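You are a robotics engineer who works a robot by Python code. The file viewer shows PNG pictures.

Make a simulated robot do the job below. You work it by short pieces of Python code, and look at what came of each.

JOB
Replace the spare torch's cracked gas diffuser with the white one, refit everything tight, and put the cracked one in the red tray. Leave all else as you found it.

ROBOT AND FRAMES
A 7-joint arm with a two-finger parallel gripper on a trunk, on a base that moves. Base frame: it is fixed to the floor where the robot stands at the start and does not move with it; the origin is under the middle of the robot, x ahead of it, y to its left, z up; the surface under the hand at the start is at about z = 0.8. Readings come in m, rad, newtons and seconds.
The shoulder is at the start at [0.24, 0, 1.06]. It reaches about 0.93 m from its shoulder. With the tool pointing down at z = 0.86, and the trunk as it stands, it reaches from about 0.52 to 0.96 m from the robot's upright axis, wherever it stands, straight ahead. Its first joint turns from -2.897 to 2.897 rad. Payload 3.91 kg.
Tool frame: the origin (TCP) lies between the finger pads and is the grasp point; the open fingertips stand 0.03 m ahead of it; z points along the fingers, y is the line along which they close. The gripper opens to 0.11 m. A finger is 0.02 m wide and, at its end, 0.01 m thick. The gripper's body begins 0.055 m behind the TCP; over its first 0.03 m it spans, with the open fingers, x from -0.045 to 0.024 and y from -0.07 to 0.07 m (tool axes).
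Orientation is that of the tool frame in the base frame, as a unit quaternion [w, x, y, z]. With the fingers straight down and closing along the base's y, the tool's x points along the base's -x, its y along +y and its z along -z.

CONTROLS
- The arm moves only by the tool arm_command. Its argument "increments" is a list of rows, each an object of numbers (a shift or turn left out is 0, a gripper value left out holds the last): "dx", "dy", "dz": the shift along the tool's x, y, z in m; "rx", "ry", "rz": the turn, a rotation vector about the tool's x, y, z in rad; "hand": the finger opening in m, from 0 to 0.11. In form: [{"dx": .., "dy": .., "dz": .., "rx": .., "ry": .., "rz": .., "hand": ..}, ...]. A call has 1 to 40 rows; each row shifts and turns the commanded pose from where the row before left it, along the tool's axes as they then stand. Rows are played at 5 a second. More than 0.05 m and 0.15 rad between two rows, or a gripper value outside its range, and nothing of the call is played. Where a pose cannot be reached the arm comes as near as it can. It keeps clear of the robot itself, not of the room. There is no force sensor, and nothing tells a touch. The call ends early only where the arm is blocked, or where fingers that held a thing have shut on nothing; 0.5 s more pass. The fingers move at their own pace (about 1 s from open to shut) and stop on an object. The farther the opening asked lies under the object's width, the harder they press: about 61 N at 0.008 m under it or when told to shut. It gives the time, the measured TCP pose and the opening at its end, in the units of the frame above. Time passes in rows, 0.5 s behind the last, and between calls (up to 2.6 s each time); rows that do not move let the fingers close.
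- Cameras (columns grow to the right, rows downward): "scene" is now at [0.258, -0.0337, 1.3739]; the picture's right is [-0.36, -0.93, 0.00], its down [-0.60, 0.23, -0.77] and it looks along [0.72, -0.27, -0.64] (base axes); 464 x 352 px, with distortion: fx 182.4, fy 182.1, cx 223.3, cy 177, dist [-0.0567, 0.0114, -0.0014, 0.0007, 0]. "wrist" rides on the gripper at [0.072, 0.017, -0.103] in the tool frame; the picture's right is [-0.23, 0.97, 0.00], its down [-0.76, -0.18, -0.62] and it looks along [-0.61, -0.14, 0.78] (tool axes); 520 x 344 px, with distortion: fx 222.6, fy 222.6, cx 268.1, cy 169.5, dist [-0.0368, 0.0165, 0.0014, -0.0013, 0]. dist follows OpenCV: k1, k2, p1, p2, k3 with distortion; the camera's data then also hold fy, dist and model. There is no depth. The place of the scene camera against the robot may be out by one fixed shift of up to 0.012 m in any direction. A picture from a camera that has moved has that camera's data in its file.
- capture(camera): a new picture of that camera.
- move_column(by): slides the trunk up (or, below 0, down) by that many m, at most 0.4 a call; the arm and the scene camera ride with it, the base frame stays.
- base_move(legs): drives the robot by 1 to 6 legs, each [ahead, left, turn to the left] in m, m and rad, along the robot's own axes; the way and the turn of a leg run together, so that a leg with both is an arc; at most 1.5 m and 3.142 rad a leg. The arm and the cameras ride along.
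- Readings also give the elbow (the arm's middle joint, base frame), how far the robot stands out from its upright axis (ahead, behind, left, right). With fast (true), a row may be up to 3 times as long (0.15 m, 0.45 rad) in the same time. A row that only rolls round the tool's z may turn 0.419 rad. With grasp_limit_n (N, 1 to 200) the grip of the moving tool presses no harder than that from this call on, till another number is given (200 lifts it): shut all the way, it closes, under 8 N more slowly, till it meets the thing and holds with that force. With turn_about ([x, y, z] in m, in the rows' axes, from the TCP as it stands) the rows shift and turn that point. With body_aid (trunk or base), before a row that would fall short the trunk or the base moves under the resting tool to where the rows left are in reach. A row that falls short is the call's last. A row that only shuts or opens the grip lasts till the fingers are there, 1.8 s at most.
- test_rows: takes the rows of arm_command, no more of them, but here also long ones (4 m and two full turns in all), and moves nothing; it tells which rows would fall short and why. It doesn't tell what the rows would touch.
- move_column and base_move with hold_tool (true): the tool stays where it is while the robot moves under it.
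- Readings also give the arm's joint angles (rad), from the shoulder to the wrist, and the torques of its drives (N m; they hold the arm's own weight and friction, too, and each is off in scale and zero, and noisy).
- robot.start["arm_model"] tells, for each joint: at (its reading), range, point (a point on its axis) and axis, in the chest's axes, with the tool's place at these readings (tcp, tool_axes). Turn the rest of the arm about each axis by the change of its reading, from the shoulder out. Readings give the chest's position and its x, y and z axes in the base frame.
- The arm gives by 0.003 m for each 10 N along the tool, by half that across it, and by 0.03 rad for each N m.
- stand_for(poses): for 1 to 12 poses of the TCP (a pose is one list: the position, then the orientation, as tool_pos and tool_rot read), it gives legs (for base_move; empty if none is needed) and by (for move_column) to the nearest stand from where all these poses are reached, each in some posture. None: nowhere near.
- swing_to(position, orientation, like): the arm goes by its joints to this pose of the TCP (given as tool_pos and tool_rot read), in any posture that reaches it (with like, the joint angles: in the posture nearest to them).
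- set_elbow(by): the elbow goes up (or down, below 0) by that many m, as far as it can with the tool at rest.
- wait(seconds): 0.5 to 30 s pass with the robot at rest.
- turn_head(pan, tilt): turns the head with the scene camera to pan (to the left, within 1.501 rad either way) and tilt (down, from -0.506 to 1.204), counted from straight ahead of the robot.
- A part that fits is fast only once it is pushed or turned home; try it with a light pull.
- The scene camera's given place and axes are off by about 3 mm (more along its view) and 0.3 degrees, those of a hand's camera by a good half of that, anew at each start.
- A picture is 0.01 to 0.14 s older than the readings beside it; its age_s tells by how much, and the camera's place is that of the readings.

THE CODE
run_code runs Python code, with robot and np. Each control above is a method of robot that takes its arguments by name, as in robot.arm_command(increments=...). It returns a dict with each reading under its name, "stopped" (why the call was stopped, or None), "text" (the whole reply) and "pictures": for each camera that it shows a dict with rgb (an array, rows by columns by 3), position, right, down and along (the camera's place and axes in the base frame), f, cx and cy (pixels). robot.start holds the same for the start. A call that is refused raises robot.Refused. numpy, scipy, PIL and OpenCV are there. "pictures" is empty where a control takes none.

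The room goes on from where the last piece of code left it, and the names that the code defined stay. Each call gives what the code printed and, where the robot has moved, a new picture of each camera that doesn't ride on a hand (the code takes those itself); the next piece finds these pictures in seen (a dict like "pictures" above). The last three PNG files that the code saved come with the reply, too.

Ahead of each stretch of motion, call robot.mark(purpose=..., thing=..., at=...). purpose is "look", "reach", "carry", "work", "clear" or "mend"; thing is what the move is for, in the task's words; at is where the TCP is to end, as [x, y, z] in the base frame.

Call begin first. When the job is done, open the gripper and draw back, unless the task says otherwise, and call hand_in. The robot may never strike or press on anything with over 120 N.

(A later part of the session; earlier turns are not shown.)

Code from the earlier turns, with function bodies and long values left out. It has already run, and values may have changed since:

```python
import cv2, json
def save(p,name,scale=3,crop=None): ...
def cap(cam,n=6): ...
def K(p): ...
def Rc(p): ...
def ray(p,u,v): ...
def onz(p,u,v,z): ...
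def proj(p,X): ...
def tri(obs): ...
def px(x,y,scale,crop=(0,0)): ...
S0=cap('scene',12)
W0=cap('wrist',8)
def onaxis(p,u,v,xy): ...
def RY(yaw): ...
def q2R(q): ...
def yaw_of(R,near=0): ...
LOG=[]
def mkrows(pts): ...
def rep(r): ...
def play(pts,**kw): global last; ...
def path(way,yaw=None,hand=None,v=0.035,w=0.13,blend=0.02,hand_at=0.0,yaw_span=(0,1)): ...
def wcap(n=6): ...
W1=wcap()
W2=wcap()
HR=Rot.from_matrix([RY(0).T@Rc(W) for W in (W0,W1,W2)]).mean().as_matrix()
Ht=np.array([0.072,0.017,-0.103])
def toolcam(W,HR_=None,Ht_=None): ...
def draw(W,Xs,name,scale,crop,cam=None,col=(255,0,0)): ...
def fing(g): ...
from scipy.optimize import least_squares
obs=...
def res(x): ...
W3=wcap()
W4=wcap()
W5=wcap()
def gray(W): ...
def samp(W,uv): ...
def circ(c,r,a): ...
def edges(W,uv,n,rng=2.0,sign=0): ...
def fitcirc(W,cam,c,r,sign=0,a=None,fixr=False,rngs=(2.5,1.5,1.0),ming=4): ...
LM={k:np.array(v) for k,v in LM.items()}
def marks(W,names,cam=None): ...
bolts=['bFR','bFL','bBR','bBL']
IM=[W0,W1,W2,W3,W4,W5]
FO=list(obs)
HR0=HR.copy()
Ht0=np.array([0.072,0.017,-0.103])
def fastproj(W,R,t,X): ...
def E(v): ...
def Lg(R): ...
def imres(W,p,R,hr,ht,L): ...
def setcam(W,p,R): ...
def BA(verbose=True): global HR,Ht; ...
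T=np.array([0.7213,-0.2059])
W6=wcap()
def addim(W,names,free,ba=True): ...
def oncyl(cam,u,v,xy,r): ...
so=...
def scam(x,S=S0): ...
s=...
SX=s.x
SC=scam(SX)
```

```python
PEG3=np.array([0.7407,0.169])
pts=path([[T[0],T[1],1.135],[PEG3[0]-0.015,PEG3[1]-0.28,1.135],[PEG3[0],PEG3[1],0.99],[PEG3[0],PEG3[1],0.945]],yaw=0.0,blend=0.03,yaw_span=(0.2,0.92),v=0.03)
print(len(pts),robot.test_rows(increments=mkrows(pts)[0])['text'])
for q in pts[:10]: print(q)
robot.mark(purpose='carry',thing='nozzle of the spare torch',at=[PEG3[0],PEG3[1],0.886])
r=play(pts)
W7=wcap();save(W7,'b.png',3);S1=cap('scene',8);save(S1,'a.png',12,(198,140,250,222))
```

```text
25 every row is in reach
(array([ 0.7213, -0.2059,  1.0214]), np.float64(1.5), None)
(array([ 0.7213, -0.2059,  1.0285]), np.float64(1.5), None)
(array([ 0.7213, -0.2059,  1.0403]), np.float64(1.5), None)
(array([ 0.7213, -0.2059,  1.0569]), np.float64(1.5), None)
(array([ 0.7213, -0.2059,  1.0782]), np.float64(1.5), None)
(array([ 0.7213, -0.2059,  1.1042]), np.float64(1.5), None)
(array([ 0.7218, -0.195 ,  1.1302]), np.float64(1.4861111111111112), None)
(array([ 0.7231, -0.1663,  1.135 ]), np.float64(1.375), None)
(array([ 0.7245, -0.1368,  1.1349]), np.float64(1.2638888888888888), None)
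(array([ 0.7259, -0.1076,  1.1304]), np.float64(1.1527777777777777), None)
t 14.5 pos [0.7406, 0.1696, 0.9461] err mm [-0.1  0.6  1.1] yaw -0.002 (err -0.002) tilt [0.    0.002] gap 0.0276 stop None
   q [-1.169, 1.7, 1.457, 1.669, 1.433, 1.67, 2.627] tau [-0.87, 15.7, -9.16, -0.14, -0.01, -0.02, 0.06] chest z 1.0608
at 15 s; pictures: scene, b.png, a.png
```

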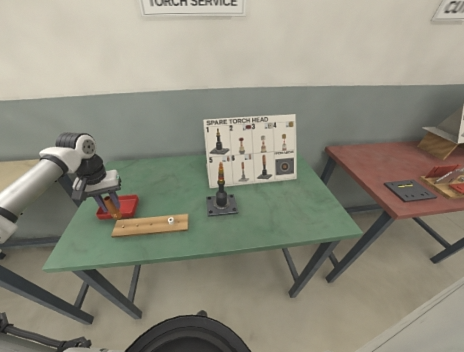

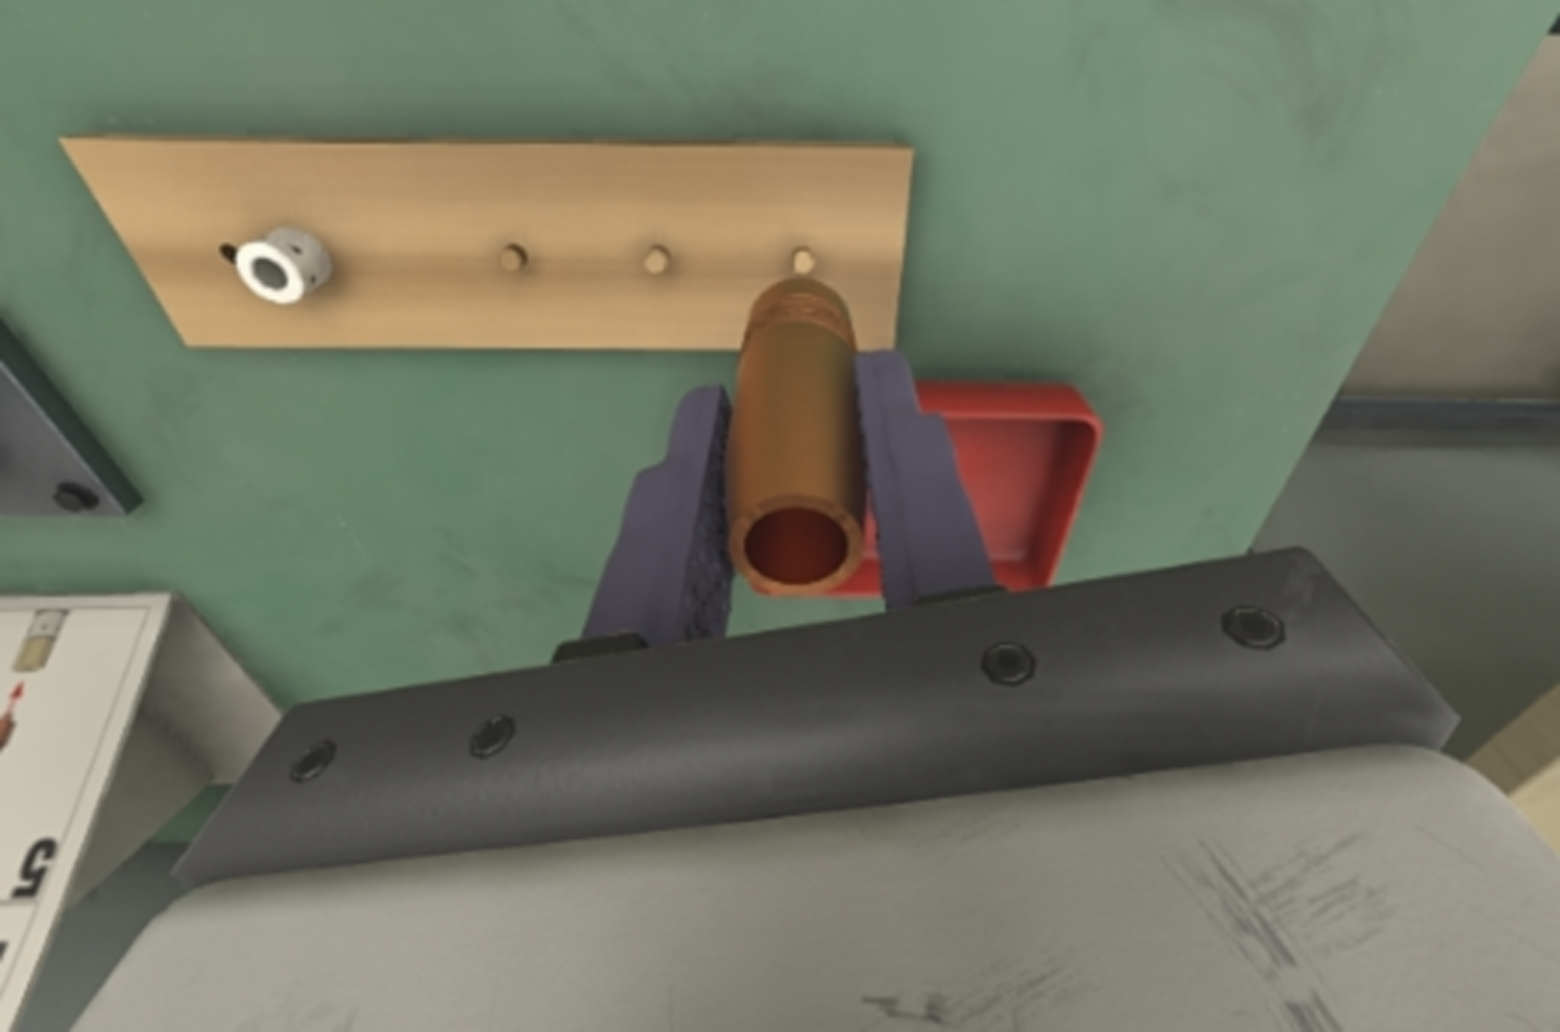

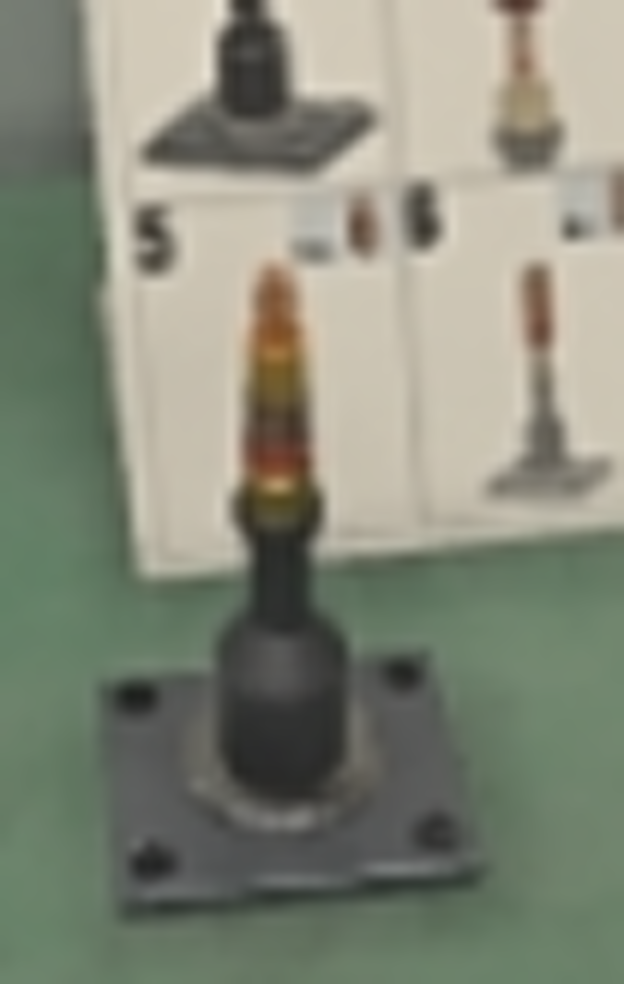

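```python
ur=np.array([0.7405-0.6938,0.1688+0.0238,0]);ur/=np.linalg.norm(ur);vr=np.array([ur[1],-ur[0],0])
print(ur,np.arctan2(-ur[0],ur[1]))
W7['free']=1;setcam(W7,W7['C']['p'],RY(0))
for k,a in [('cFR',(60,138)),('cFL',(913,148)),('cBR',(187,345))]: LM[k]=onz(W7['cam'],*px(*a,3),0.8113)
LM['cBL']=LM['cBR']+LM['cFL']-LM['cFR']
CD={'cFR':(ur,vr),'cFL':(-ur,vr),'cBR':(ur,-vr),'cBL':(-ur,-vr)}
def corner(W,k):
    cam=W['cam'];c=LM[k].copy()
    for rng in (3,2,1.2):
        for a,b in (CD[k],CD[k][::-1]):
            X=c+np.linspace(0.003,0.018,16)[:,None]*a;uv=proj(cam,X);t=proj(cam,X+a*1e-4)-uv;n=np.c_[t[:,1],-t[:,0]];n/=np.linalg.norm(n,axis=1)[:,None]
            n*=np.sign(((proj(cam,X+b*1e-3)-uv)*n).sum(1))[:,None]
            e,g=edges(W,uv,n,rng,1);ok=g>5
            if ok.sum()<8: print(k,'none');return
            d=np.array([(onz(cam,*q,c[2])-c)@b for q in e[ok]]);c=c+b*np.median(d)
    print('  ',k,c,(d.std()*1e3).round(2));W.setdefault('obs',{})[k]=proj(cam,c)[0]
for W,ks in [(W0,['cFR','cBR']),(W1,['cBR']),(W2,['cBR']),(W3,['cBR']),(W4,['cBR']),(W5,['cFR','cBR']),(W6,['cFR']),(W7,['cFR','cFL','cBR'])]:
    for k in ks: corner(W,k)
addim(W7,['white'],1)
save(W7,'a.png',10,(150,60,310,120));save(W7,'b.png',16,(65,65,125,110))
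```

```text
[0.2356 0.9718 0.    ] -0.23788050795493995
   cFR [ 0.6514 -0.0496  0.8113] 0.09
   cBR [ 0.7198 -0.0667  0.8113] 0.15
   cBR [ 0.7195 -0.0663  0.8113] 0.12
   cBR [ 0.7195 -0.0662  0.8113] 0.1
   cBR [ 0.7194 -0.0662  0.8113] 0.08
   cBR [ 0.7195 -0.0663  0.8113] 0.1
   cFR [ 0.6513 -0.0499  0.8113] 0.1
   cBR [ 0.7197 -0.0664  0.8113] 0.09
   cFR [ 0.6512 -0.05    0.8113] 0.13
   cFR [ 0.6513 -0.0502  0.8113] 0.05
   cFL [0.7156 0.2123 0.8113] 0.1
   cBR [ 0.7193 -0.0669  0.8113] 0.09
   white [ 0.6994 -0.0018  0.829 ] r 0.0053 rms 0.10 n 48 True
rms 0.6 mount [ 1.19  1.49  0.63 -0.11 -2.19 -2.77] sd [0.61 0.25 1.44 1.11 1.46 1.21] fing [-0.6   0.97 -0.76 -0.34]
bFR [ 0.6743 -0.2428  0.813 ] [0.51 0.4  1.63]
bFL [ 0.6967 -0.1515  0.8129] [0.48 0.37 1.66]
bBR [ 0.7461 -0.2605  0.8133] [0.52 0.42 1.72]
bBL [ 0.7687 -0.1691  0.8127] [0.53 0.38 1.73]
hole [ 0.6938 -0.0241  0.8117] [0.52 0.42 1.54]
white [ 0.7002 -0.0006  0.8296] [0.51 0.38 1.51]
tiptop [ 0.721  -0.2055  1.0218] [0.48 0.31 1.51]
cFR [ 0.6513 -0.05    0.8116] [0.52 0.39 1.51]
cBR [ 0.7194 -0.0665  0.8119] [0.5  0.37 1.52]
axis [ 0.7214 -0.206   0.813 ]
pose [0.7405 0.1691 0.9457] d cmd [-0.2  0.1  0.7] [1.5 0.1 0.1]
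at 15 s; pictures: a.png, b.png
```

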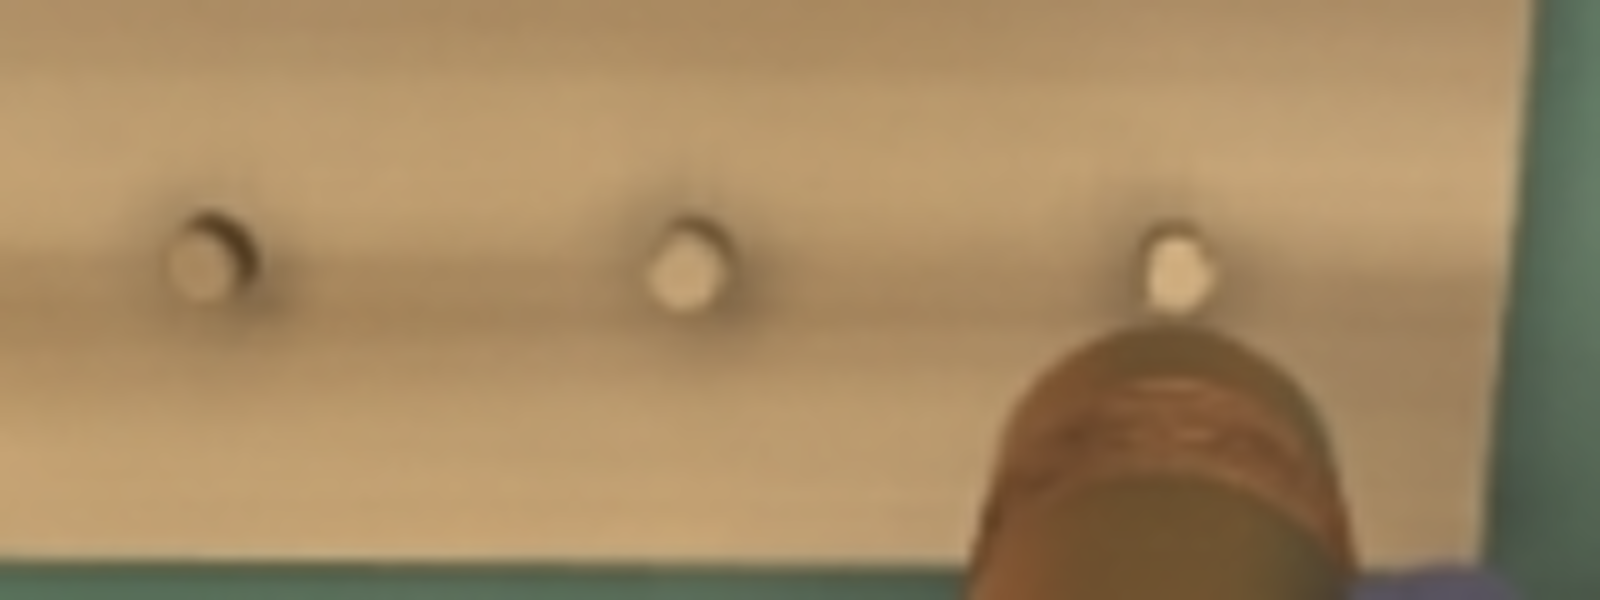

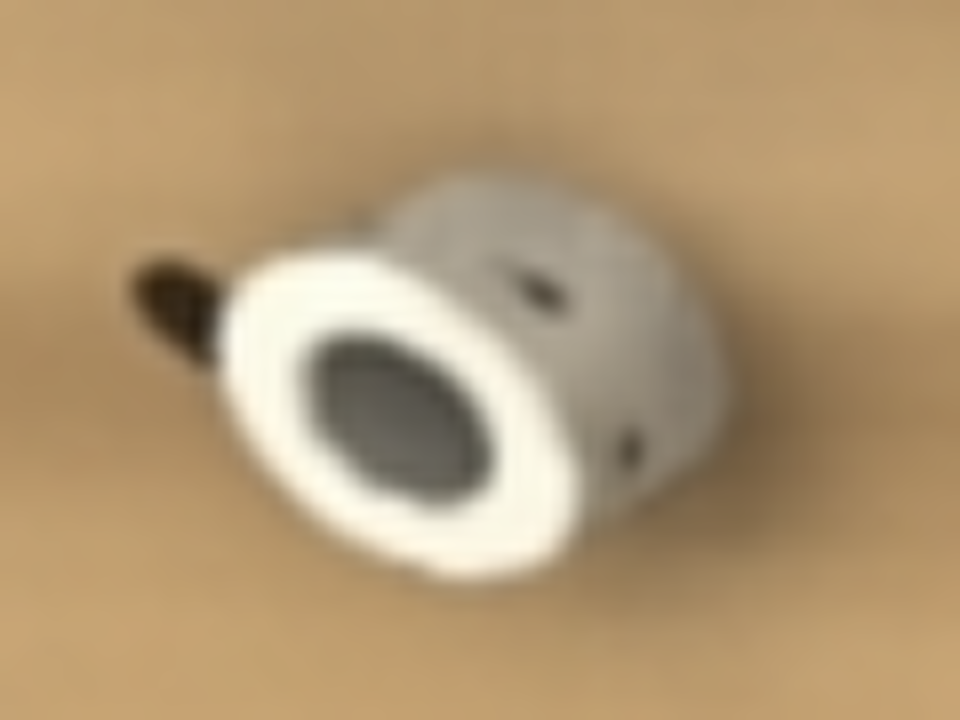

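```python
PG={}
for k,a,b in [(1,(203,267),(862,192)),(2,(686,272),(1214,197)),(3,(1177,274),(1562,200))]:
    PG[k],e=tri([(W7['cam'],*px(*a,10,(150,60))),(W1['cam'],*px(*b,10,(360,0)))]);print(k,PG[k],e)
print(fitcirc(W7,W7['cam'],LM['white'],0.010,-1), fitcirc(W1,W1['cam'],LM['white'],0.010,-1))
tc=toolcam(W7); print('rim in tool',fitcirc(W7,tc,[0,0,-0.018],0.009,1),oncyl(tc,*px(1165,325,10,(150,60)),np.zeros(2),0.014))
robot.mark(purpose='carry',thing='nozzle of the spare torch',at=[PEG3[0],PEG3[1],0.886])
r=play(path([[PEG3[0],PEG3[1],0.886]],v=0.016))
W8=wcap();save(W8,'b.png',3)
```

```text
1 [0.7173 0.0726 0.8161] [0.0005, 0.0005]
2 [0.729  0.1215 0.818 ] [0.0003, 0.0003]
3 [0.7411 0.1704 0.8176] [0.0, 0.0]
(array([ 0.7003, -0.0006,  0.8296]), np.float64(0.009913255285321394), 0.14775986081481438, 48) (array([ 0.7002, -0.0005,  0.8296]), np.float64(0.009804956660959102), 0.2110009854416141, 48)
rim in tool (array([-0.0004,  0.0001, -0.018 ]), np.float64(0.00882524829890479), 0.040736307869790836, 48) [0.0136 0.0035 0.0723]
t 15.9 pos [0.7407, 0.1701, 0.883] err mm [ 0.   1.1 -3. ] yaw -0.002 (err -0.002) tilt [0.    0.002] gap 0.0276 stop None
   q [-1.173, 1.625, 1.543, 1.695, 1.515, 1.592, 2.618] tau [0.54, 16.62, -9.75, 0.09, -0.13, 0.08, -0.02] chest z 1.0608
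at 16 s; pictures: scene, b.png
```

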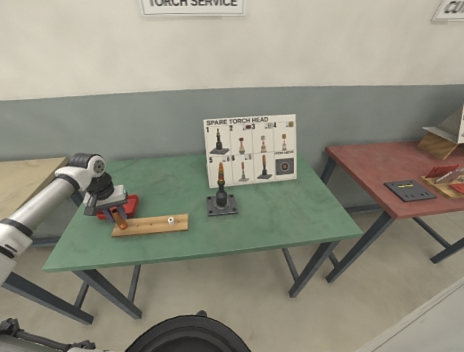

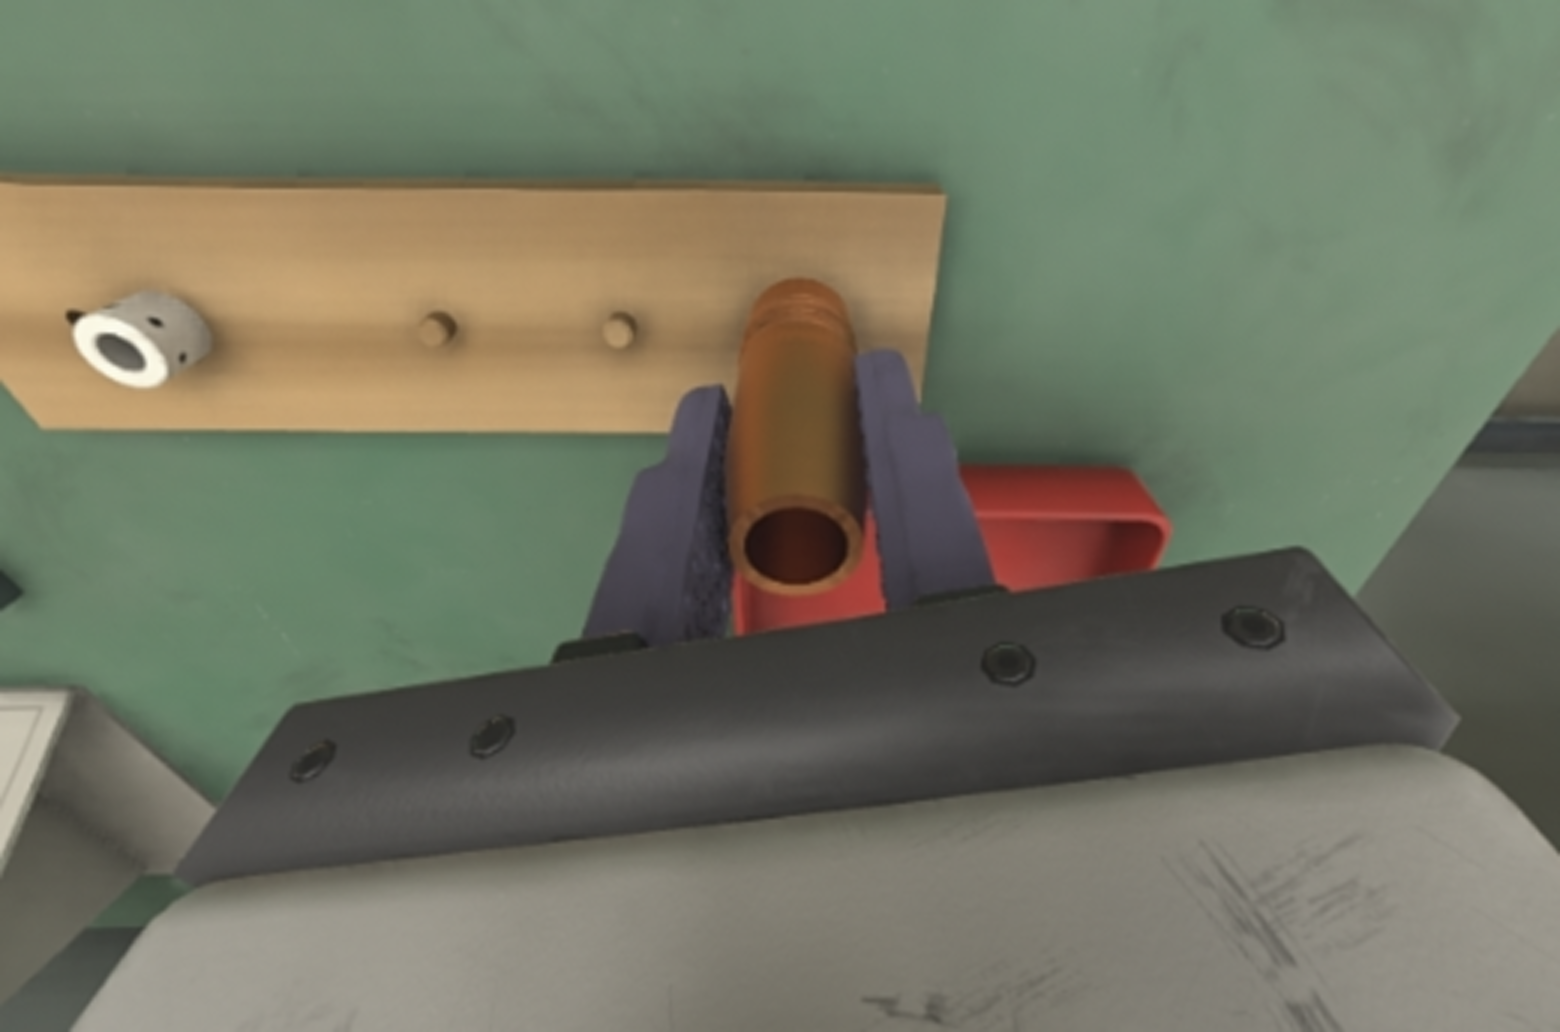

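```python
W8['free']=1;setcam(W8,W8['C']['p'],RY(0))
for k in ['cFL','cBR']: corner(W8,k)
addim(W8,['white'],1)
print(W8['position']-RY(0)@Ht0)
AM=robot.start['arm_model']
def FK(q,chest):
    R=np.eye(3);t=np.zeros(3);ax=[];pt=[]
    for i in range(7):
        a=np.array(AM['axis'][i]);a=a/np.linalg.norm(a);p=np.array(AM['point'][i])
        ax.append(R@a);pt.append(R@p+t);Ri=E(a*(q[i]-AM['at'][i]));t=t+R@(p-Ri@p);R=R@Ri
    p=R@np.array(AM['tcp'])+t
    J=np.array([np.r_[np.cross(a,p-o),a] for a,o in zip(ax,pt)]).T
    return p+chest,J
for c,r in LOG: print(c['p'],((FK(r['joint angles'],np.array([.14,0,1.0609]))[0]-c['p'])*1e3).round(1),((np.array(r['tool_pos'])-c['p'])*1e3).round(1))
print(robot.capture(camera='wrist')['text'])
```

```text
cFL [0.7158 0.2127 0.8113] 0.07
   cBR [ 0.7195 -0.0682  0.8119] 0.1
   white [0.6996 0.0007 0.8296] r 0.0052 rms 0.09 n 48 True
rms 0.62 mount [ 1.12  1.43  0.64 -0.34 -2.14 -3.03] sd [0.59 0.25 1.44 1.08 1.38 1.08] fing [-0.6   0.96 -0.78 -0.38]
bFR [ 0.6744 -0.2428  0.8131] [0.51 0.38 1.6 ]
bFL [ 0.6967 -0.1515  0.8131] [0.48 0.37 1.64]
bBR [ 0.7461 -0.2603  0.8135] [0.52 0.4  1.7 ]
bBL [ 0.7686 -0.1691  0.8128] [0.53 0.37 1.7 ]
hole [ 0.6938 -0.0241  0.8118] [0.5  0.41 1.52]
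white [ 0.7002 -0.0006  0.8297] [0.49 0.36 1.48]
tiptop [ 0.721  -0.2055  1.0219] [0.48 0.3  1.51]
cFR [ 0.6513 -0.05    0.8118] [0.51 0.38 1.49]
cFL [0.7147 0.2122 0.8159] [1.3  0.71 5.09]
cBR [ 0.7194 -0.0665  0.8121] [0.48 0.36 1.49]
axis [ 0.7214 -0.2059  0.8131]
pose [0.7408 0.1691 0.8856] d cmd [ 0.1  0.1 -0.4] [ 1.4 -0.2 -0.4]
[0.7407 0.169  0.8869]
[ 0.706 -0.195  1.1  ] [ 0.5 -0.3  1. ] [ 1.7  0.  -0.5]
[ 0.7217 -0.2085  1.008 ] [ 0.1  1.9 -0.9] [-1.   2.1 -0.6]
[ 0.7209 -0.2068  1.006 ] [-0.2  0.3 -0.2] [0.7 1.1 0.6]
[ 0.7209 -0.2068  1.012 ] [-0.2  1.3 -4.3] [ 0.9  0.7 -5.4]
[ 0.7209 -0.2068  1.009 ] [-0.6  0.4  0.8] [1.5 1.7 0.2]
[ 0.7213 -0.2059  1.019 ] [0.7 1.1 1.5] [0.3 0.8 0.9]
[0.7407 0.169  0.945 ] [-0.1  0.2  2. ] [-0.1  0.6  1.1]
[0.7407 0.169  0.886 ] [ 0.4 -0.3 -0.1] [ 0.   1.1 -3. ]
taken
at 16 s; pictures: none, as the robot has not moved
```

```python
r=play([([PEG3[0],PEG3[1],0.8845],0,None),([PEG3[0],PEG3[1],0.8845],0,None)])
robot.mark(purpose='clear',thing='nozzle of the spare torch',at=[PEG3[0],PEG3[1],0.8845])
r=play([([PEG3[0],PEG3[1],0.8845],0,0.045)])
W9=wcap();print('rim in tool',fitcirc(W9,toolcam(W9),[0,0,-0.018],0.009,1))
pts=path([[PEG3[0],PEG3[1],0.99],[T[0]+0.004,T[1]+0.1,1.075],[T[0],T[1],1.075],[T[0],T[1],1.06]],yaw=-0.6,blend=0.03,yaw_span=(0.25,0.95),v=0.035)
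print(len(pts),robot.test_rows(increments=mkrows(pts)[0])['text'])
robot.mark(purpose='reach',thing='contact tip of the spare torch',at=[T[0],T[1],1.06])
r=play(pts)
W10=wcap();save(W10,'b.png',3);save(W10,'a.png',14,(235,70,300,150))
addim(W10,bolts,1)
```

```text
t 16.5 pos [0.7406, 0.168, 0.8843] err mm [-0.1 -1.  -0.2] yaw -0.002 (err -0.002) tilt [0.    0.002] gap 0.0276 stop None
   q [-1.173, 1.625, 1.545, 1.693, 1.517, 1.592, 2.618] tau [0.15, 15.27, -8.96, 0.11, 0.0, -0.09, 0.1] chest z 1.0608
t 17.3 pos [0.7406, 0.168, 0.8843] err mm [-0.1 -1.  -0.2] yaw -0.002 (err -0.002) tilt [0.    0.002] gap 0.0449 stop None
   q [-1.173, 1.625, 1.545, 1.693, 1.517, 1.592, 2.618] tau [-0.16, 15.87, -8.81, 0.41, -0.11, 0.06, 0.02] chest z 1.0608
rim in tool (array([-0.0003,  0.0005, -0.018 ]), np.float64(0.008799290233426849), 0.05734579948881338, 48)
20 every row is in reach
t 21.6 pos [0.7199, -0.2056, 1.0598] err mm [-1.4  0.3 -0.2] yaw -0.599 (err 0.001) tilt [0.004 0.007] gap 0.0449 stop None
   q [-0.429, 1.894, 1.361, 1.564, 1.246, 1.775, 2.538] tau [-0.52, 14.66, -8.18, -1.72, -0.01, -0.06, 0.06] chest z 1.0608
   bFR [ 0.6745 -0.2426  0.8131] r 0.0074 rms 0.10 n 48 True
   bFL [ 0.6968 -0.1513  0.8131] r 0.0074 rms 0.08 n 48 True
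   bBR [ 0.746  -0.2603  0.8135] r 0.0073 rms 0.52 n 42 False
   bBL [ 0.7687 -0.1689  0.8128] r 0.0075 rms 0.13 n 48 True
rms 0.64 mount [ 1.47  1.45  0.57 -0.21 -1.63 -3.13] sd [0.57 0.25 1.43 1.05 1.35 1.05] fing [-0.59  1.   -0.66 -0.06]
bFR [ 0.674  -0.2431  0.813 ] [0.44 0.35 1.6 ]
bFL [ 0.6963 -0.1518  0.8129] [0.42 0.34 1.61]
bBR [ 0.7458 -0.2607  0.8133] [0.47 0.37 1.69]
bBL [ 0.7683 -0.1694  0.8127] [0.47 0.34 1.67]
hole [ 0.6934 -0.0243  0.8116] [0.45 0.39 1.51]
white [ 0.6998 -0.0007  0.8296] [0.45 0.35 1.47]
tiptop [ 0.7207 -0.2057  1.0219] [0.44 0.28 1.5 ]
cFR [ 0.6509 -0.0502  0.8116] [0.45 0.36 1.48]
cFL [0.7142 0.2122 0.8159] [1.28 0.71 5.1 ]
cBR [ 0.719  -0.0668  0.8119] [0.44 0.34 1.48]
axis [ 0.7211 -0.2062  0.813 ]
pose [ 0.7205 -0.2052  1.0597] d cmd [-0.8  0.7 -0.3] [ 3.9 -2.1  0.4]
at 22 s; pictures: scene, b.png, a.png
```

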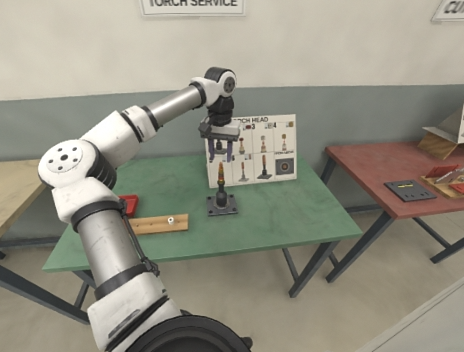

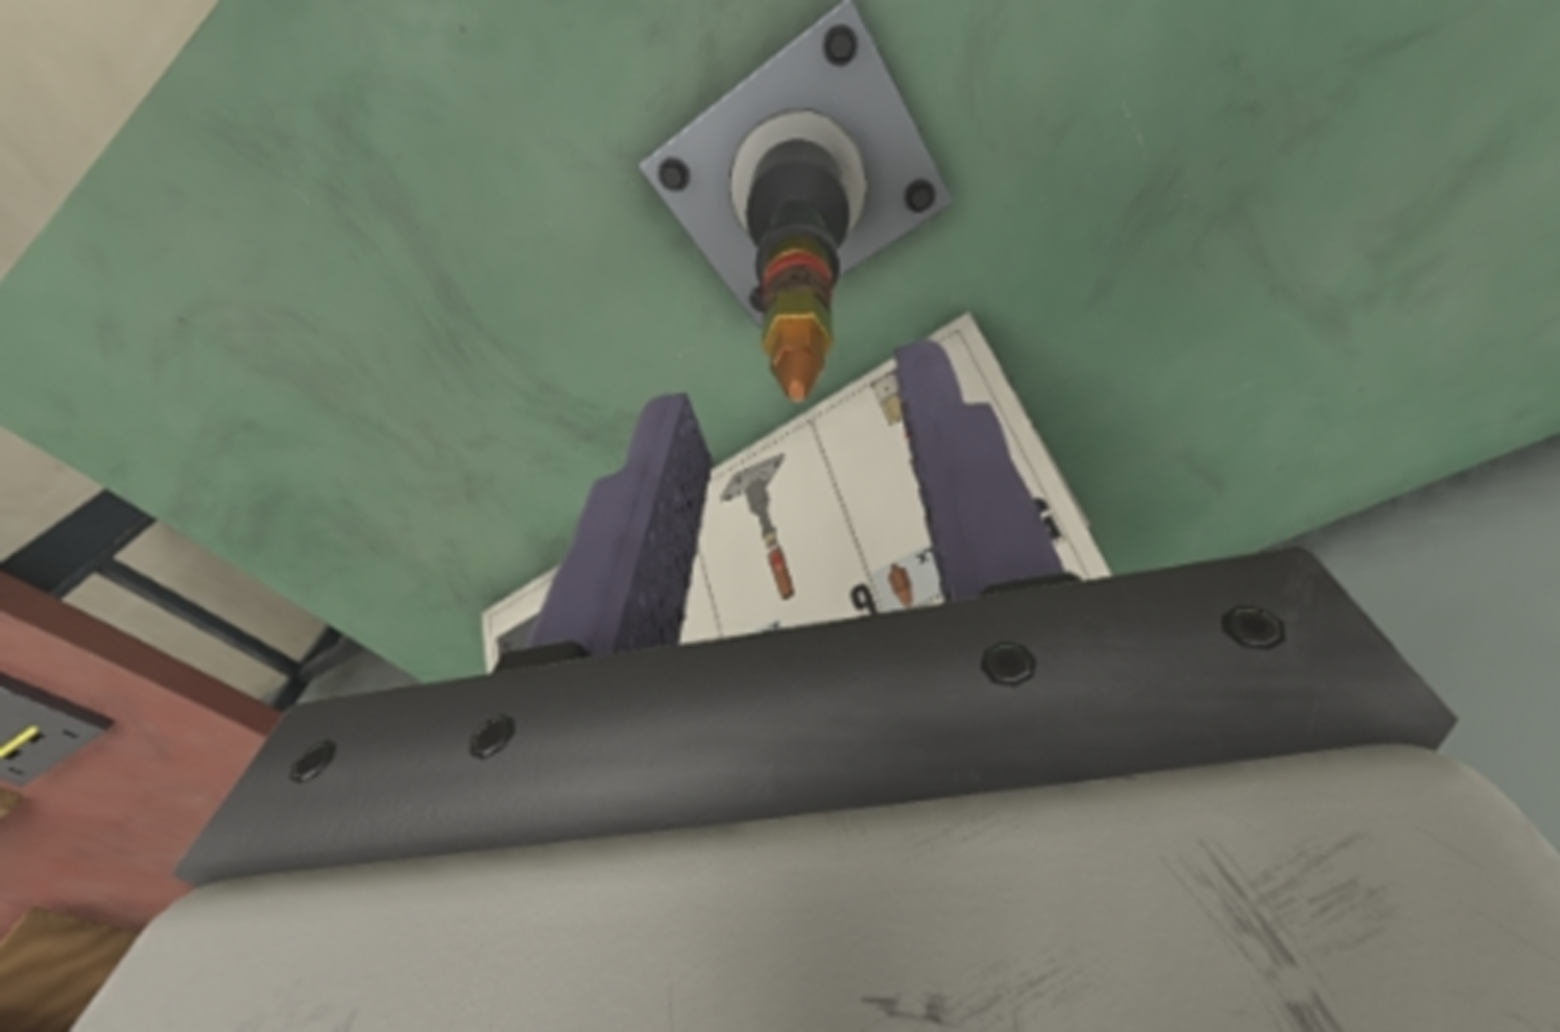

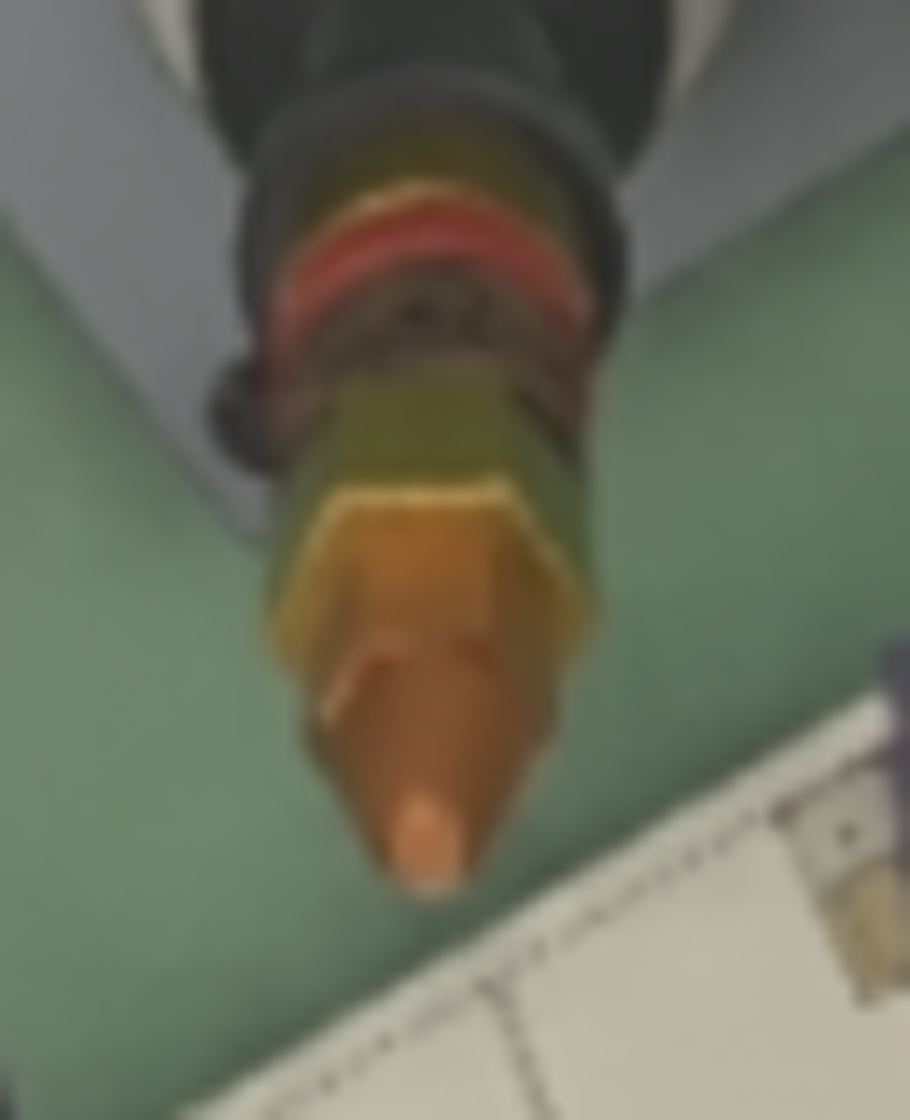

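```python
W10['obs']['tiptop']=np.array(px(428,862,14,(235,70)));BA(False)
T=(LM['tiptop'][:2]*2+np.mean([LM[k] for k in bolts],0)[:2])/3;print(T)
c=W10['cam'];P=lambda x,y:px(x,y,14,(235,70))
z=onaxis(c,*P(433,622),T)[2];print('holder top',z)
for a in [(335,495),(505,488),(598,615),(268,630)]:
    d=onz(c,*P(*a),z)[:2]-T;print(np.linalg.norm(d),np.arctan2(d[1],d[0])%(np.pi/3))
z=onaxis(c,*P(432,727),T)[2];print('tip hex top',z)
for a in [(368,642),(490,638),(558,722),(305,733)]:
    d=onz(c,*P(*a),z)[:2]-T;print(np.linalg.norm(d),np.arctan2(d[1],d[0])%(np.pi/3))
print('holder bottom',oncyl(c,*P(425,376),T,0.009),'diff bottom',oncyl(c,*P(430,250),T,0.010),'ins bottom',oncyl(c,*P(430,195),T,0.0105),'collar',onaxis(c,*P(432,255),T))
for n,v,rr in [('tip top',263,0),('holder top',355,.009),('holder bottom',403,.009),('diff bottom',449,.01),('ins bottom',480,.0105)]:
    print(n,oncyl(SC,*px(276,v,12,(198,140)),T,rr))
def hexpts(xy,z,R,a0,n=8):
    V=[np.array([xy[0]+R*np.cos(a0+i*np.pi/3),xy[1]+R*np.sin(a0+i*np.pi/3),z]) for i in range(7)]
    return np.array([V[i]+(V[i+1]-V[i])*t for i in range(6) for t in np.arange(n)/n])
```

```text
rms 0.66 mount [ 1.92  1.29  0.57 -0.98 -2.69 -3.49] sd [0.54 0.23 1.43 0.99 1.29 1.05] fing [-0.59  1.01 -0.7   0.22]
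bFR [ 0.6739 -0.2431  0.8128] [0.44 0.35 1.59]
bFL [ 0.6962 -0.1517  0.8127] [0.42 0.33 1.61]
bBR [ 0.7458 -0.2607  0.8132] [0.47 0.37 1.68]
bBL [ 0.7683 -0.1693  0.8126] [0.47 0.34 1.67]
hole [ 0.6933 -0.0241  0.8117] [0.45 0.39 1.51]
white [ 0.6997 -0.0006  0.8297] [0.45 0.34 1.47]
tiptop [ 0.7208 -0.2059  1.0217] [0.4  0.28 1.49]
cFR [ 0.6508 -0.05    0.8117] [0.45 0.35 1.48]
cFL [0.7141 0.2123 0.8157] [1.28 0.71 5.08]
cBR [ 0.7189 -0.0666  0.812 ] [0.44 0.33 1.48]
axis [ 0.7211 -0.2062  0.8128]
[ 0.7209 -0.206 ]
holder top 0.9931264875004812
0.009342450351543578 0.8232579537520914
0.009169433974874486 0.7808742908176449
0.009745001749560372 0.7883326222671436
0.00939604015677025 0.7959220428876195
tip hex top 1.0065223699714951
0.005953129822875093 0.7957834506983974
0.006170555327228519 0.7051950956873392
0.00702884926798404 0.785673022130004
0.006782937782769517 0.7957262126910256
holder bottom [ 0.7146 -0.1996  0.9782] diff bottom [ 0.7141 -0.1987  0.9585] ins bottom [ 0.7137 -0.1983  0.9488] collar [ 0.7209 -0.206   0.9294]
tip top [ 0.7208 -0.2061  1.0206]
holder top [ 0.7125 -0.2027  0.9952]
holder bottom [ 0.7125 -0.2026  0.9778]
diff bottom [ 0.7117 -0.2021  0.9613]
ins bottom [ 0.7112 -0.2018  0.9498]
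at 22 s; pictures: none, as the robot has not moved
```

```python
Y0=-0.245
robot.mark(purpose='reach',thing='contact tip of the spare torch',at=[T[0],T[1],1.026])
r=play(path([[T[0],T[1],1.026]],yaw=Y0,hand=0.026,v=0.012))
W11=wcap();addim(W11,bolts,1)
c=W11['cam']
draw(W11,np.r_[hexpts(T,0.994,0.0098,0.795),hexpts(T,1.007,0.0069,0.795),[LM['tiptop']]],'a.png',12,(215,80,320,180),c)
save(W11,'b.png',12,(215,80,320,180))
```

```text
t 22.8 pos [0.7193, -0.2056, 1.0254] err mm [-1.6  0.4 -0.6] yaw -0.243 (err 0.002) tilt [0.    0.004] gap 0.0256 stop None
   q [-0.445, 1.895, 1.44, 1.607, 1.239, 1.686, 2.182] tau [-0.07, 14.29, -8.01, -1.38, -0.04, -0.04, 0.0] chest z 1.06
   bFR [ 0.6725 -0.2423  0.8128] r 0.0075 rms 0.09 n 48 True
   bFL [ 0.6947 -0.1509  0.8127] r 0.0075 rms 0.10 n 48 True
   bBR [ 0.7442 -0.2597  0.8132] r 0.0075 rms 0.10 n 48 True
   bBL [ 0.7669 -0.1686  0.8126] r 0.0075 rms 0.09 n 48 True
rms 0.65 mount [ 1.92  1.31  0.55 -1.09 -2.71 -3.27] sd [0.53 0.23 1.43 0.98 1.29 1.02] fing [-0.58  1.03 -0.66  0.19]
bFR [ 0.6738 -0.2431  0.8128] [0.43 0.33 1.59]
bFL [ 0.6962 -0.1517  0.8127] [0.41 0.32 1.61]
bBR [ 0.7457 -0.2607  0.8131] [0.45 0.35 1.67]
bBL [ 0.7682 -0.1693  0.8127] [0.46 0.32 1.66]
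hole [ 0.6932 -0.0241  0.8117] [0.44 0.38 1.51]
white [ 0.6997 -0.0006  0.8297] [0.44 0.33 1.47]
tiptop [ 0.7207 -0.206   1.0217] [0.4  0.26 1.48]
cFR [ 0.6507 -0.05    0.8117] [0.44 0.34 1.48]
cFL [0.7141 0.2123 0.8158] [1.28 0.71 5.08]
cBR [ 0.7189 -0.0666  0.812 ] [0.43 0.33 1.48]
axis [ 0.721  -0.2062  0.8128]
pose [ 0.7206 -0.2057  1.0259] d cmd [-0.2  0.3 -0.1] [ 1.9 -1.   2.1]
at 23 s; pictures: scene, a.png, b.png
```

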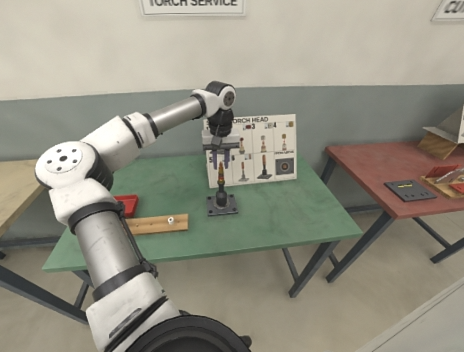

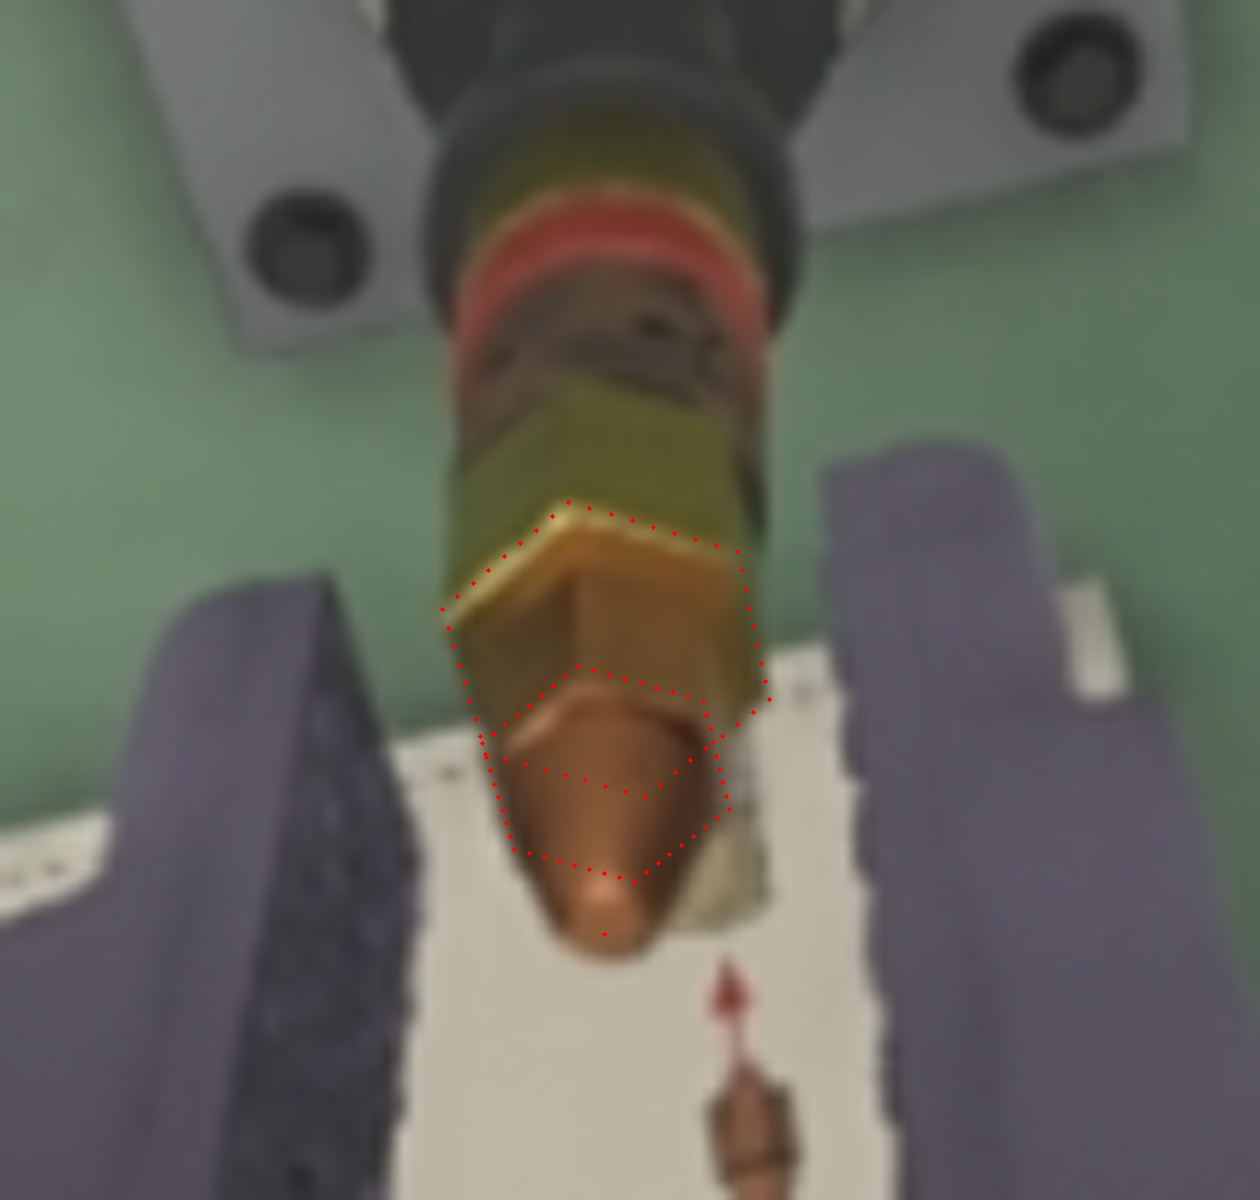

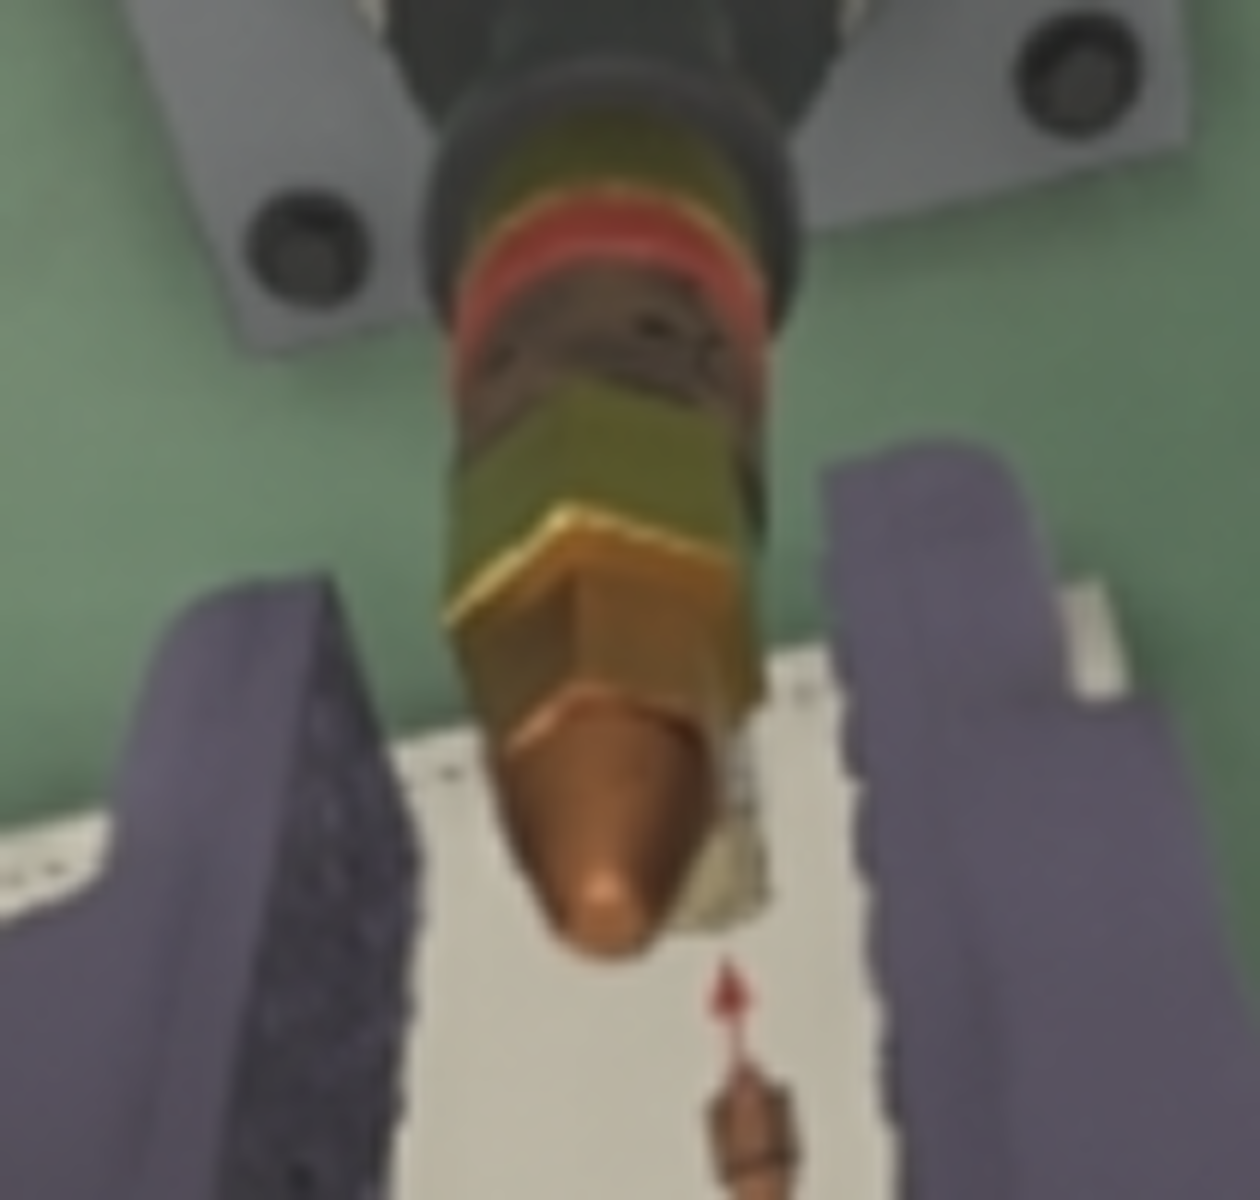

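```python
W11['obs']['tiptop']=np.array(px(607,927,12,(215,80)))
ZH=1.010
robot.mark(purpose='reach',thing='tip holder with contact tip',at=[T[0],T[1],ZH])
r=play(path([[T[0],T[1],ZH]],v=0.008))
W12=wcap();addim(W12,bolts,1,ba=False)
r=play([([T[0],T[1],ZH],Y0,0.0)],grasp_limit_n=200)
W13=wcap();addim(W13,bolts,0)
save(np.hstack([W['rgb'][90:195,220:315] for W in (W12,W13)]),'b.png',9)
```

```text
t 23.7 pos [0.7198, -0.2056, 1.0106] err mm [-1.1  0.4  0.6] yaw -0.243 (err 0.002) tilt [0.    0.002] gap 0.0256 stop None
   q [-0.449, 1.876, 1.456, 1.628, 1.258, 1.665, 2.175] tau [-0.41, 14.84, -8.54, -1.37, -0.07, -0.02, 0.02] chest z 1.06
   bFR [ 0.6728 -0.2423  0.8128] r 0.0075 rms 0.10 n 48 True
   bFL [ 0.6948 -0.151   0.8127] r 0.0075 rms 0.08 n 48 True
   bBR [ 0.7447 -0.2598  0.8131] r 0.0075 rms 0.11 n 48 True
   bBL [ 0.7669 -0.1683  0.8127] r 0.0075 rms 0.12 n 48 True
t 24.7 pos [0.72, -0.2051, 1.0106] err mm [-0.9  0.9  0.6] yaw -0.243 (err 0.002) tilt [0.    0.004] gap 0.0163 stop None
   q [-0.449, 1.876, 1.456, 1.628, 1.258, 1.665, 2.175] tau [0.7, 14.97, -8.45, -1.62, -0.29, -0.1, 0.04] chest z 1.06
   bFR [ 0.6728 -0.242   0.8128] r 0.0075 rms 0.10 n 48 True
   bFL [ 0.6949 -0.1507  0.8127] r 0.0076 rms 0.10 n 48 True
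   bBR [ 0.7446 -0.2595  0.8131] r 0.0075 rms 0.11 n 48 True
   bBL [ 0.767  -0.1681  0.8127] r 0.0075 rms 0.12 n 48 True
rms 0.68 mount [ 1.68  1.32  0.56 -1.21 -2.51 -2.92] sd [0.52 0.23 1.43 0.96 1.27 0.99] fing [-0.59  1.01 -0.69  0.02]
bFR [ 0.6739 -0.2429  0.8127] [0.42 0.31 1.59]
bFL [ 0.6962 -0.1515  0.8127] [0.4  0.3  1.61]
bBR [ 0.7457 -0.2605  0.813 ] [0.43 0.33 1.65]
bBL [ 0.7682 -0.1691  0.8126] [0.45 0.3  1.66]
hole [ 0.6933 -0.024   0.8117] [0.44 0.37 1.51]
white [ 0.6997 -0.0005  0.8297] [0.43 0.32 1.47]
tiptop [ 0.7207 -0.2058  1.0216] [0.39 0.25 1.48]
cFR [ 0.6508 -0.0499  0.8117] [0.43 0.33 1.48]
cFL [0.7143 0.2123 0.8158] [1.28 0.71 5.08]
cBR [ 0.7189 -0.0665  0.812 ] [0.42 0.32 1.48]
axis [ 0.721  -0.206   0.8128]
pose [ 0.7202 -0.2058  1.0107] d cmd [-0.6  0.2  0.7] [ 2.6 -0.   0.8]
at 25 s; pictures: scene, b.png
```

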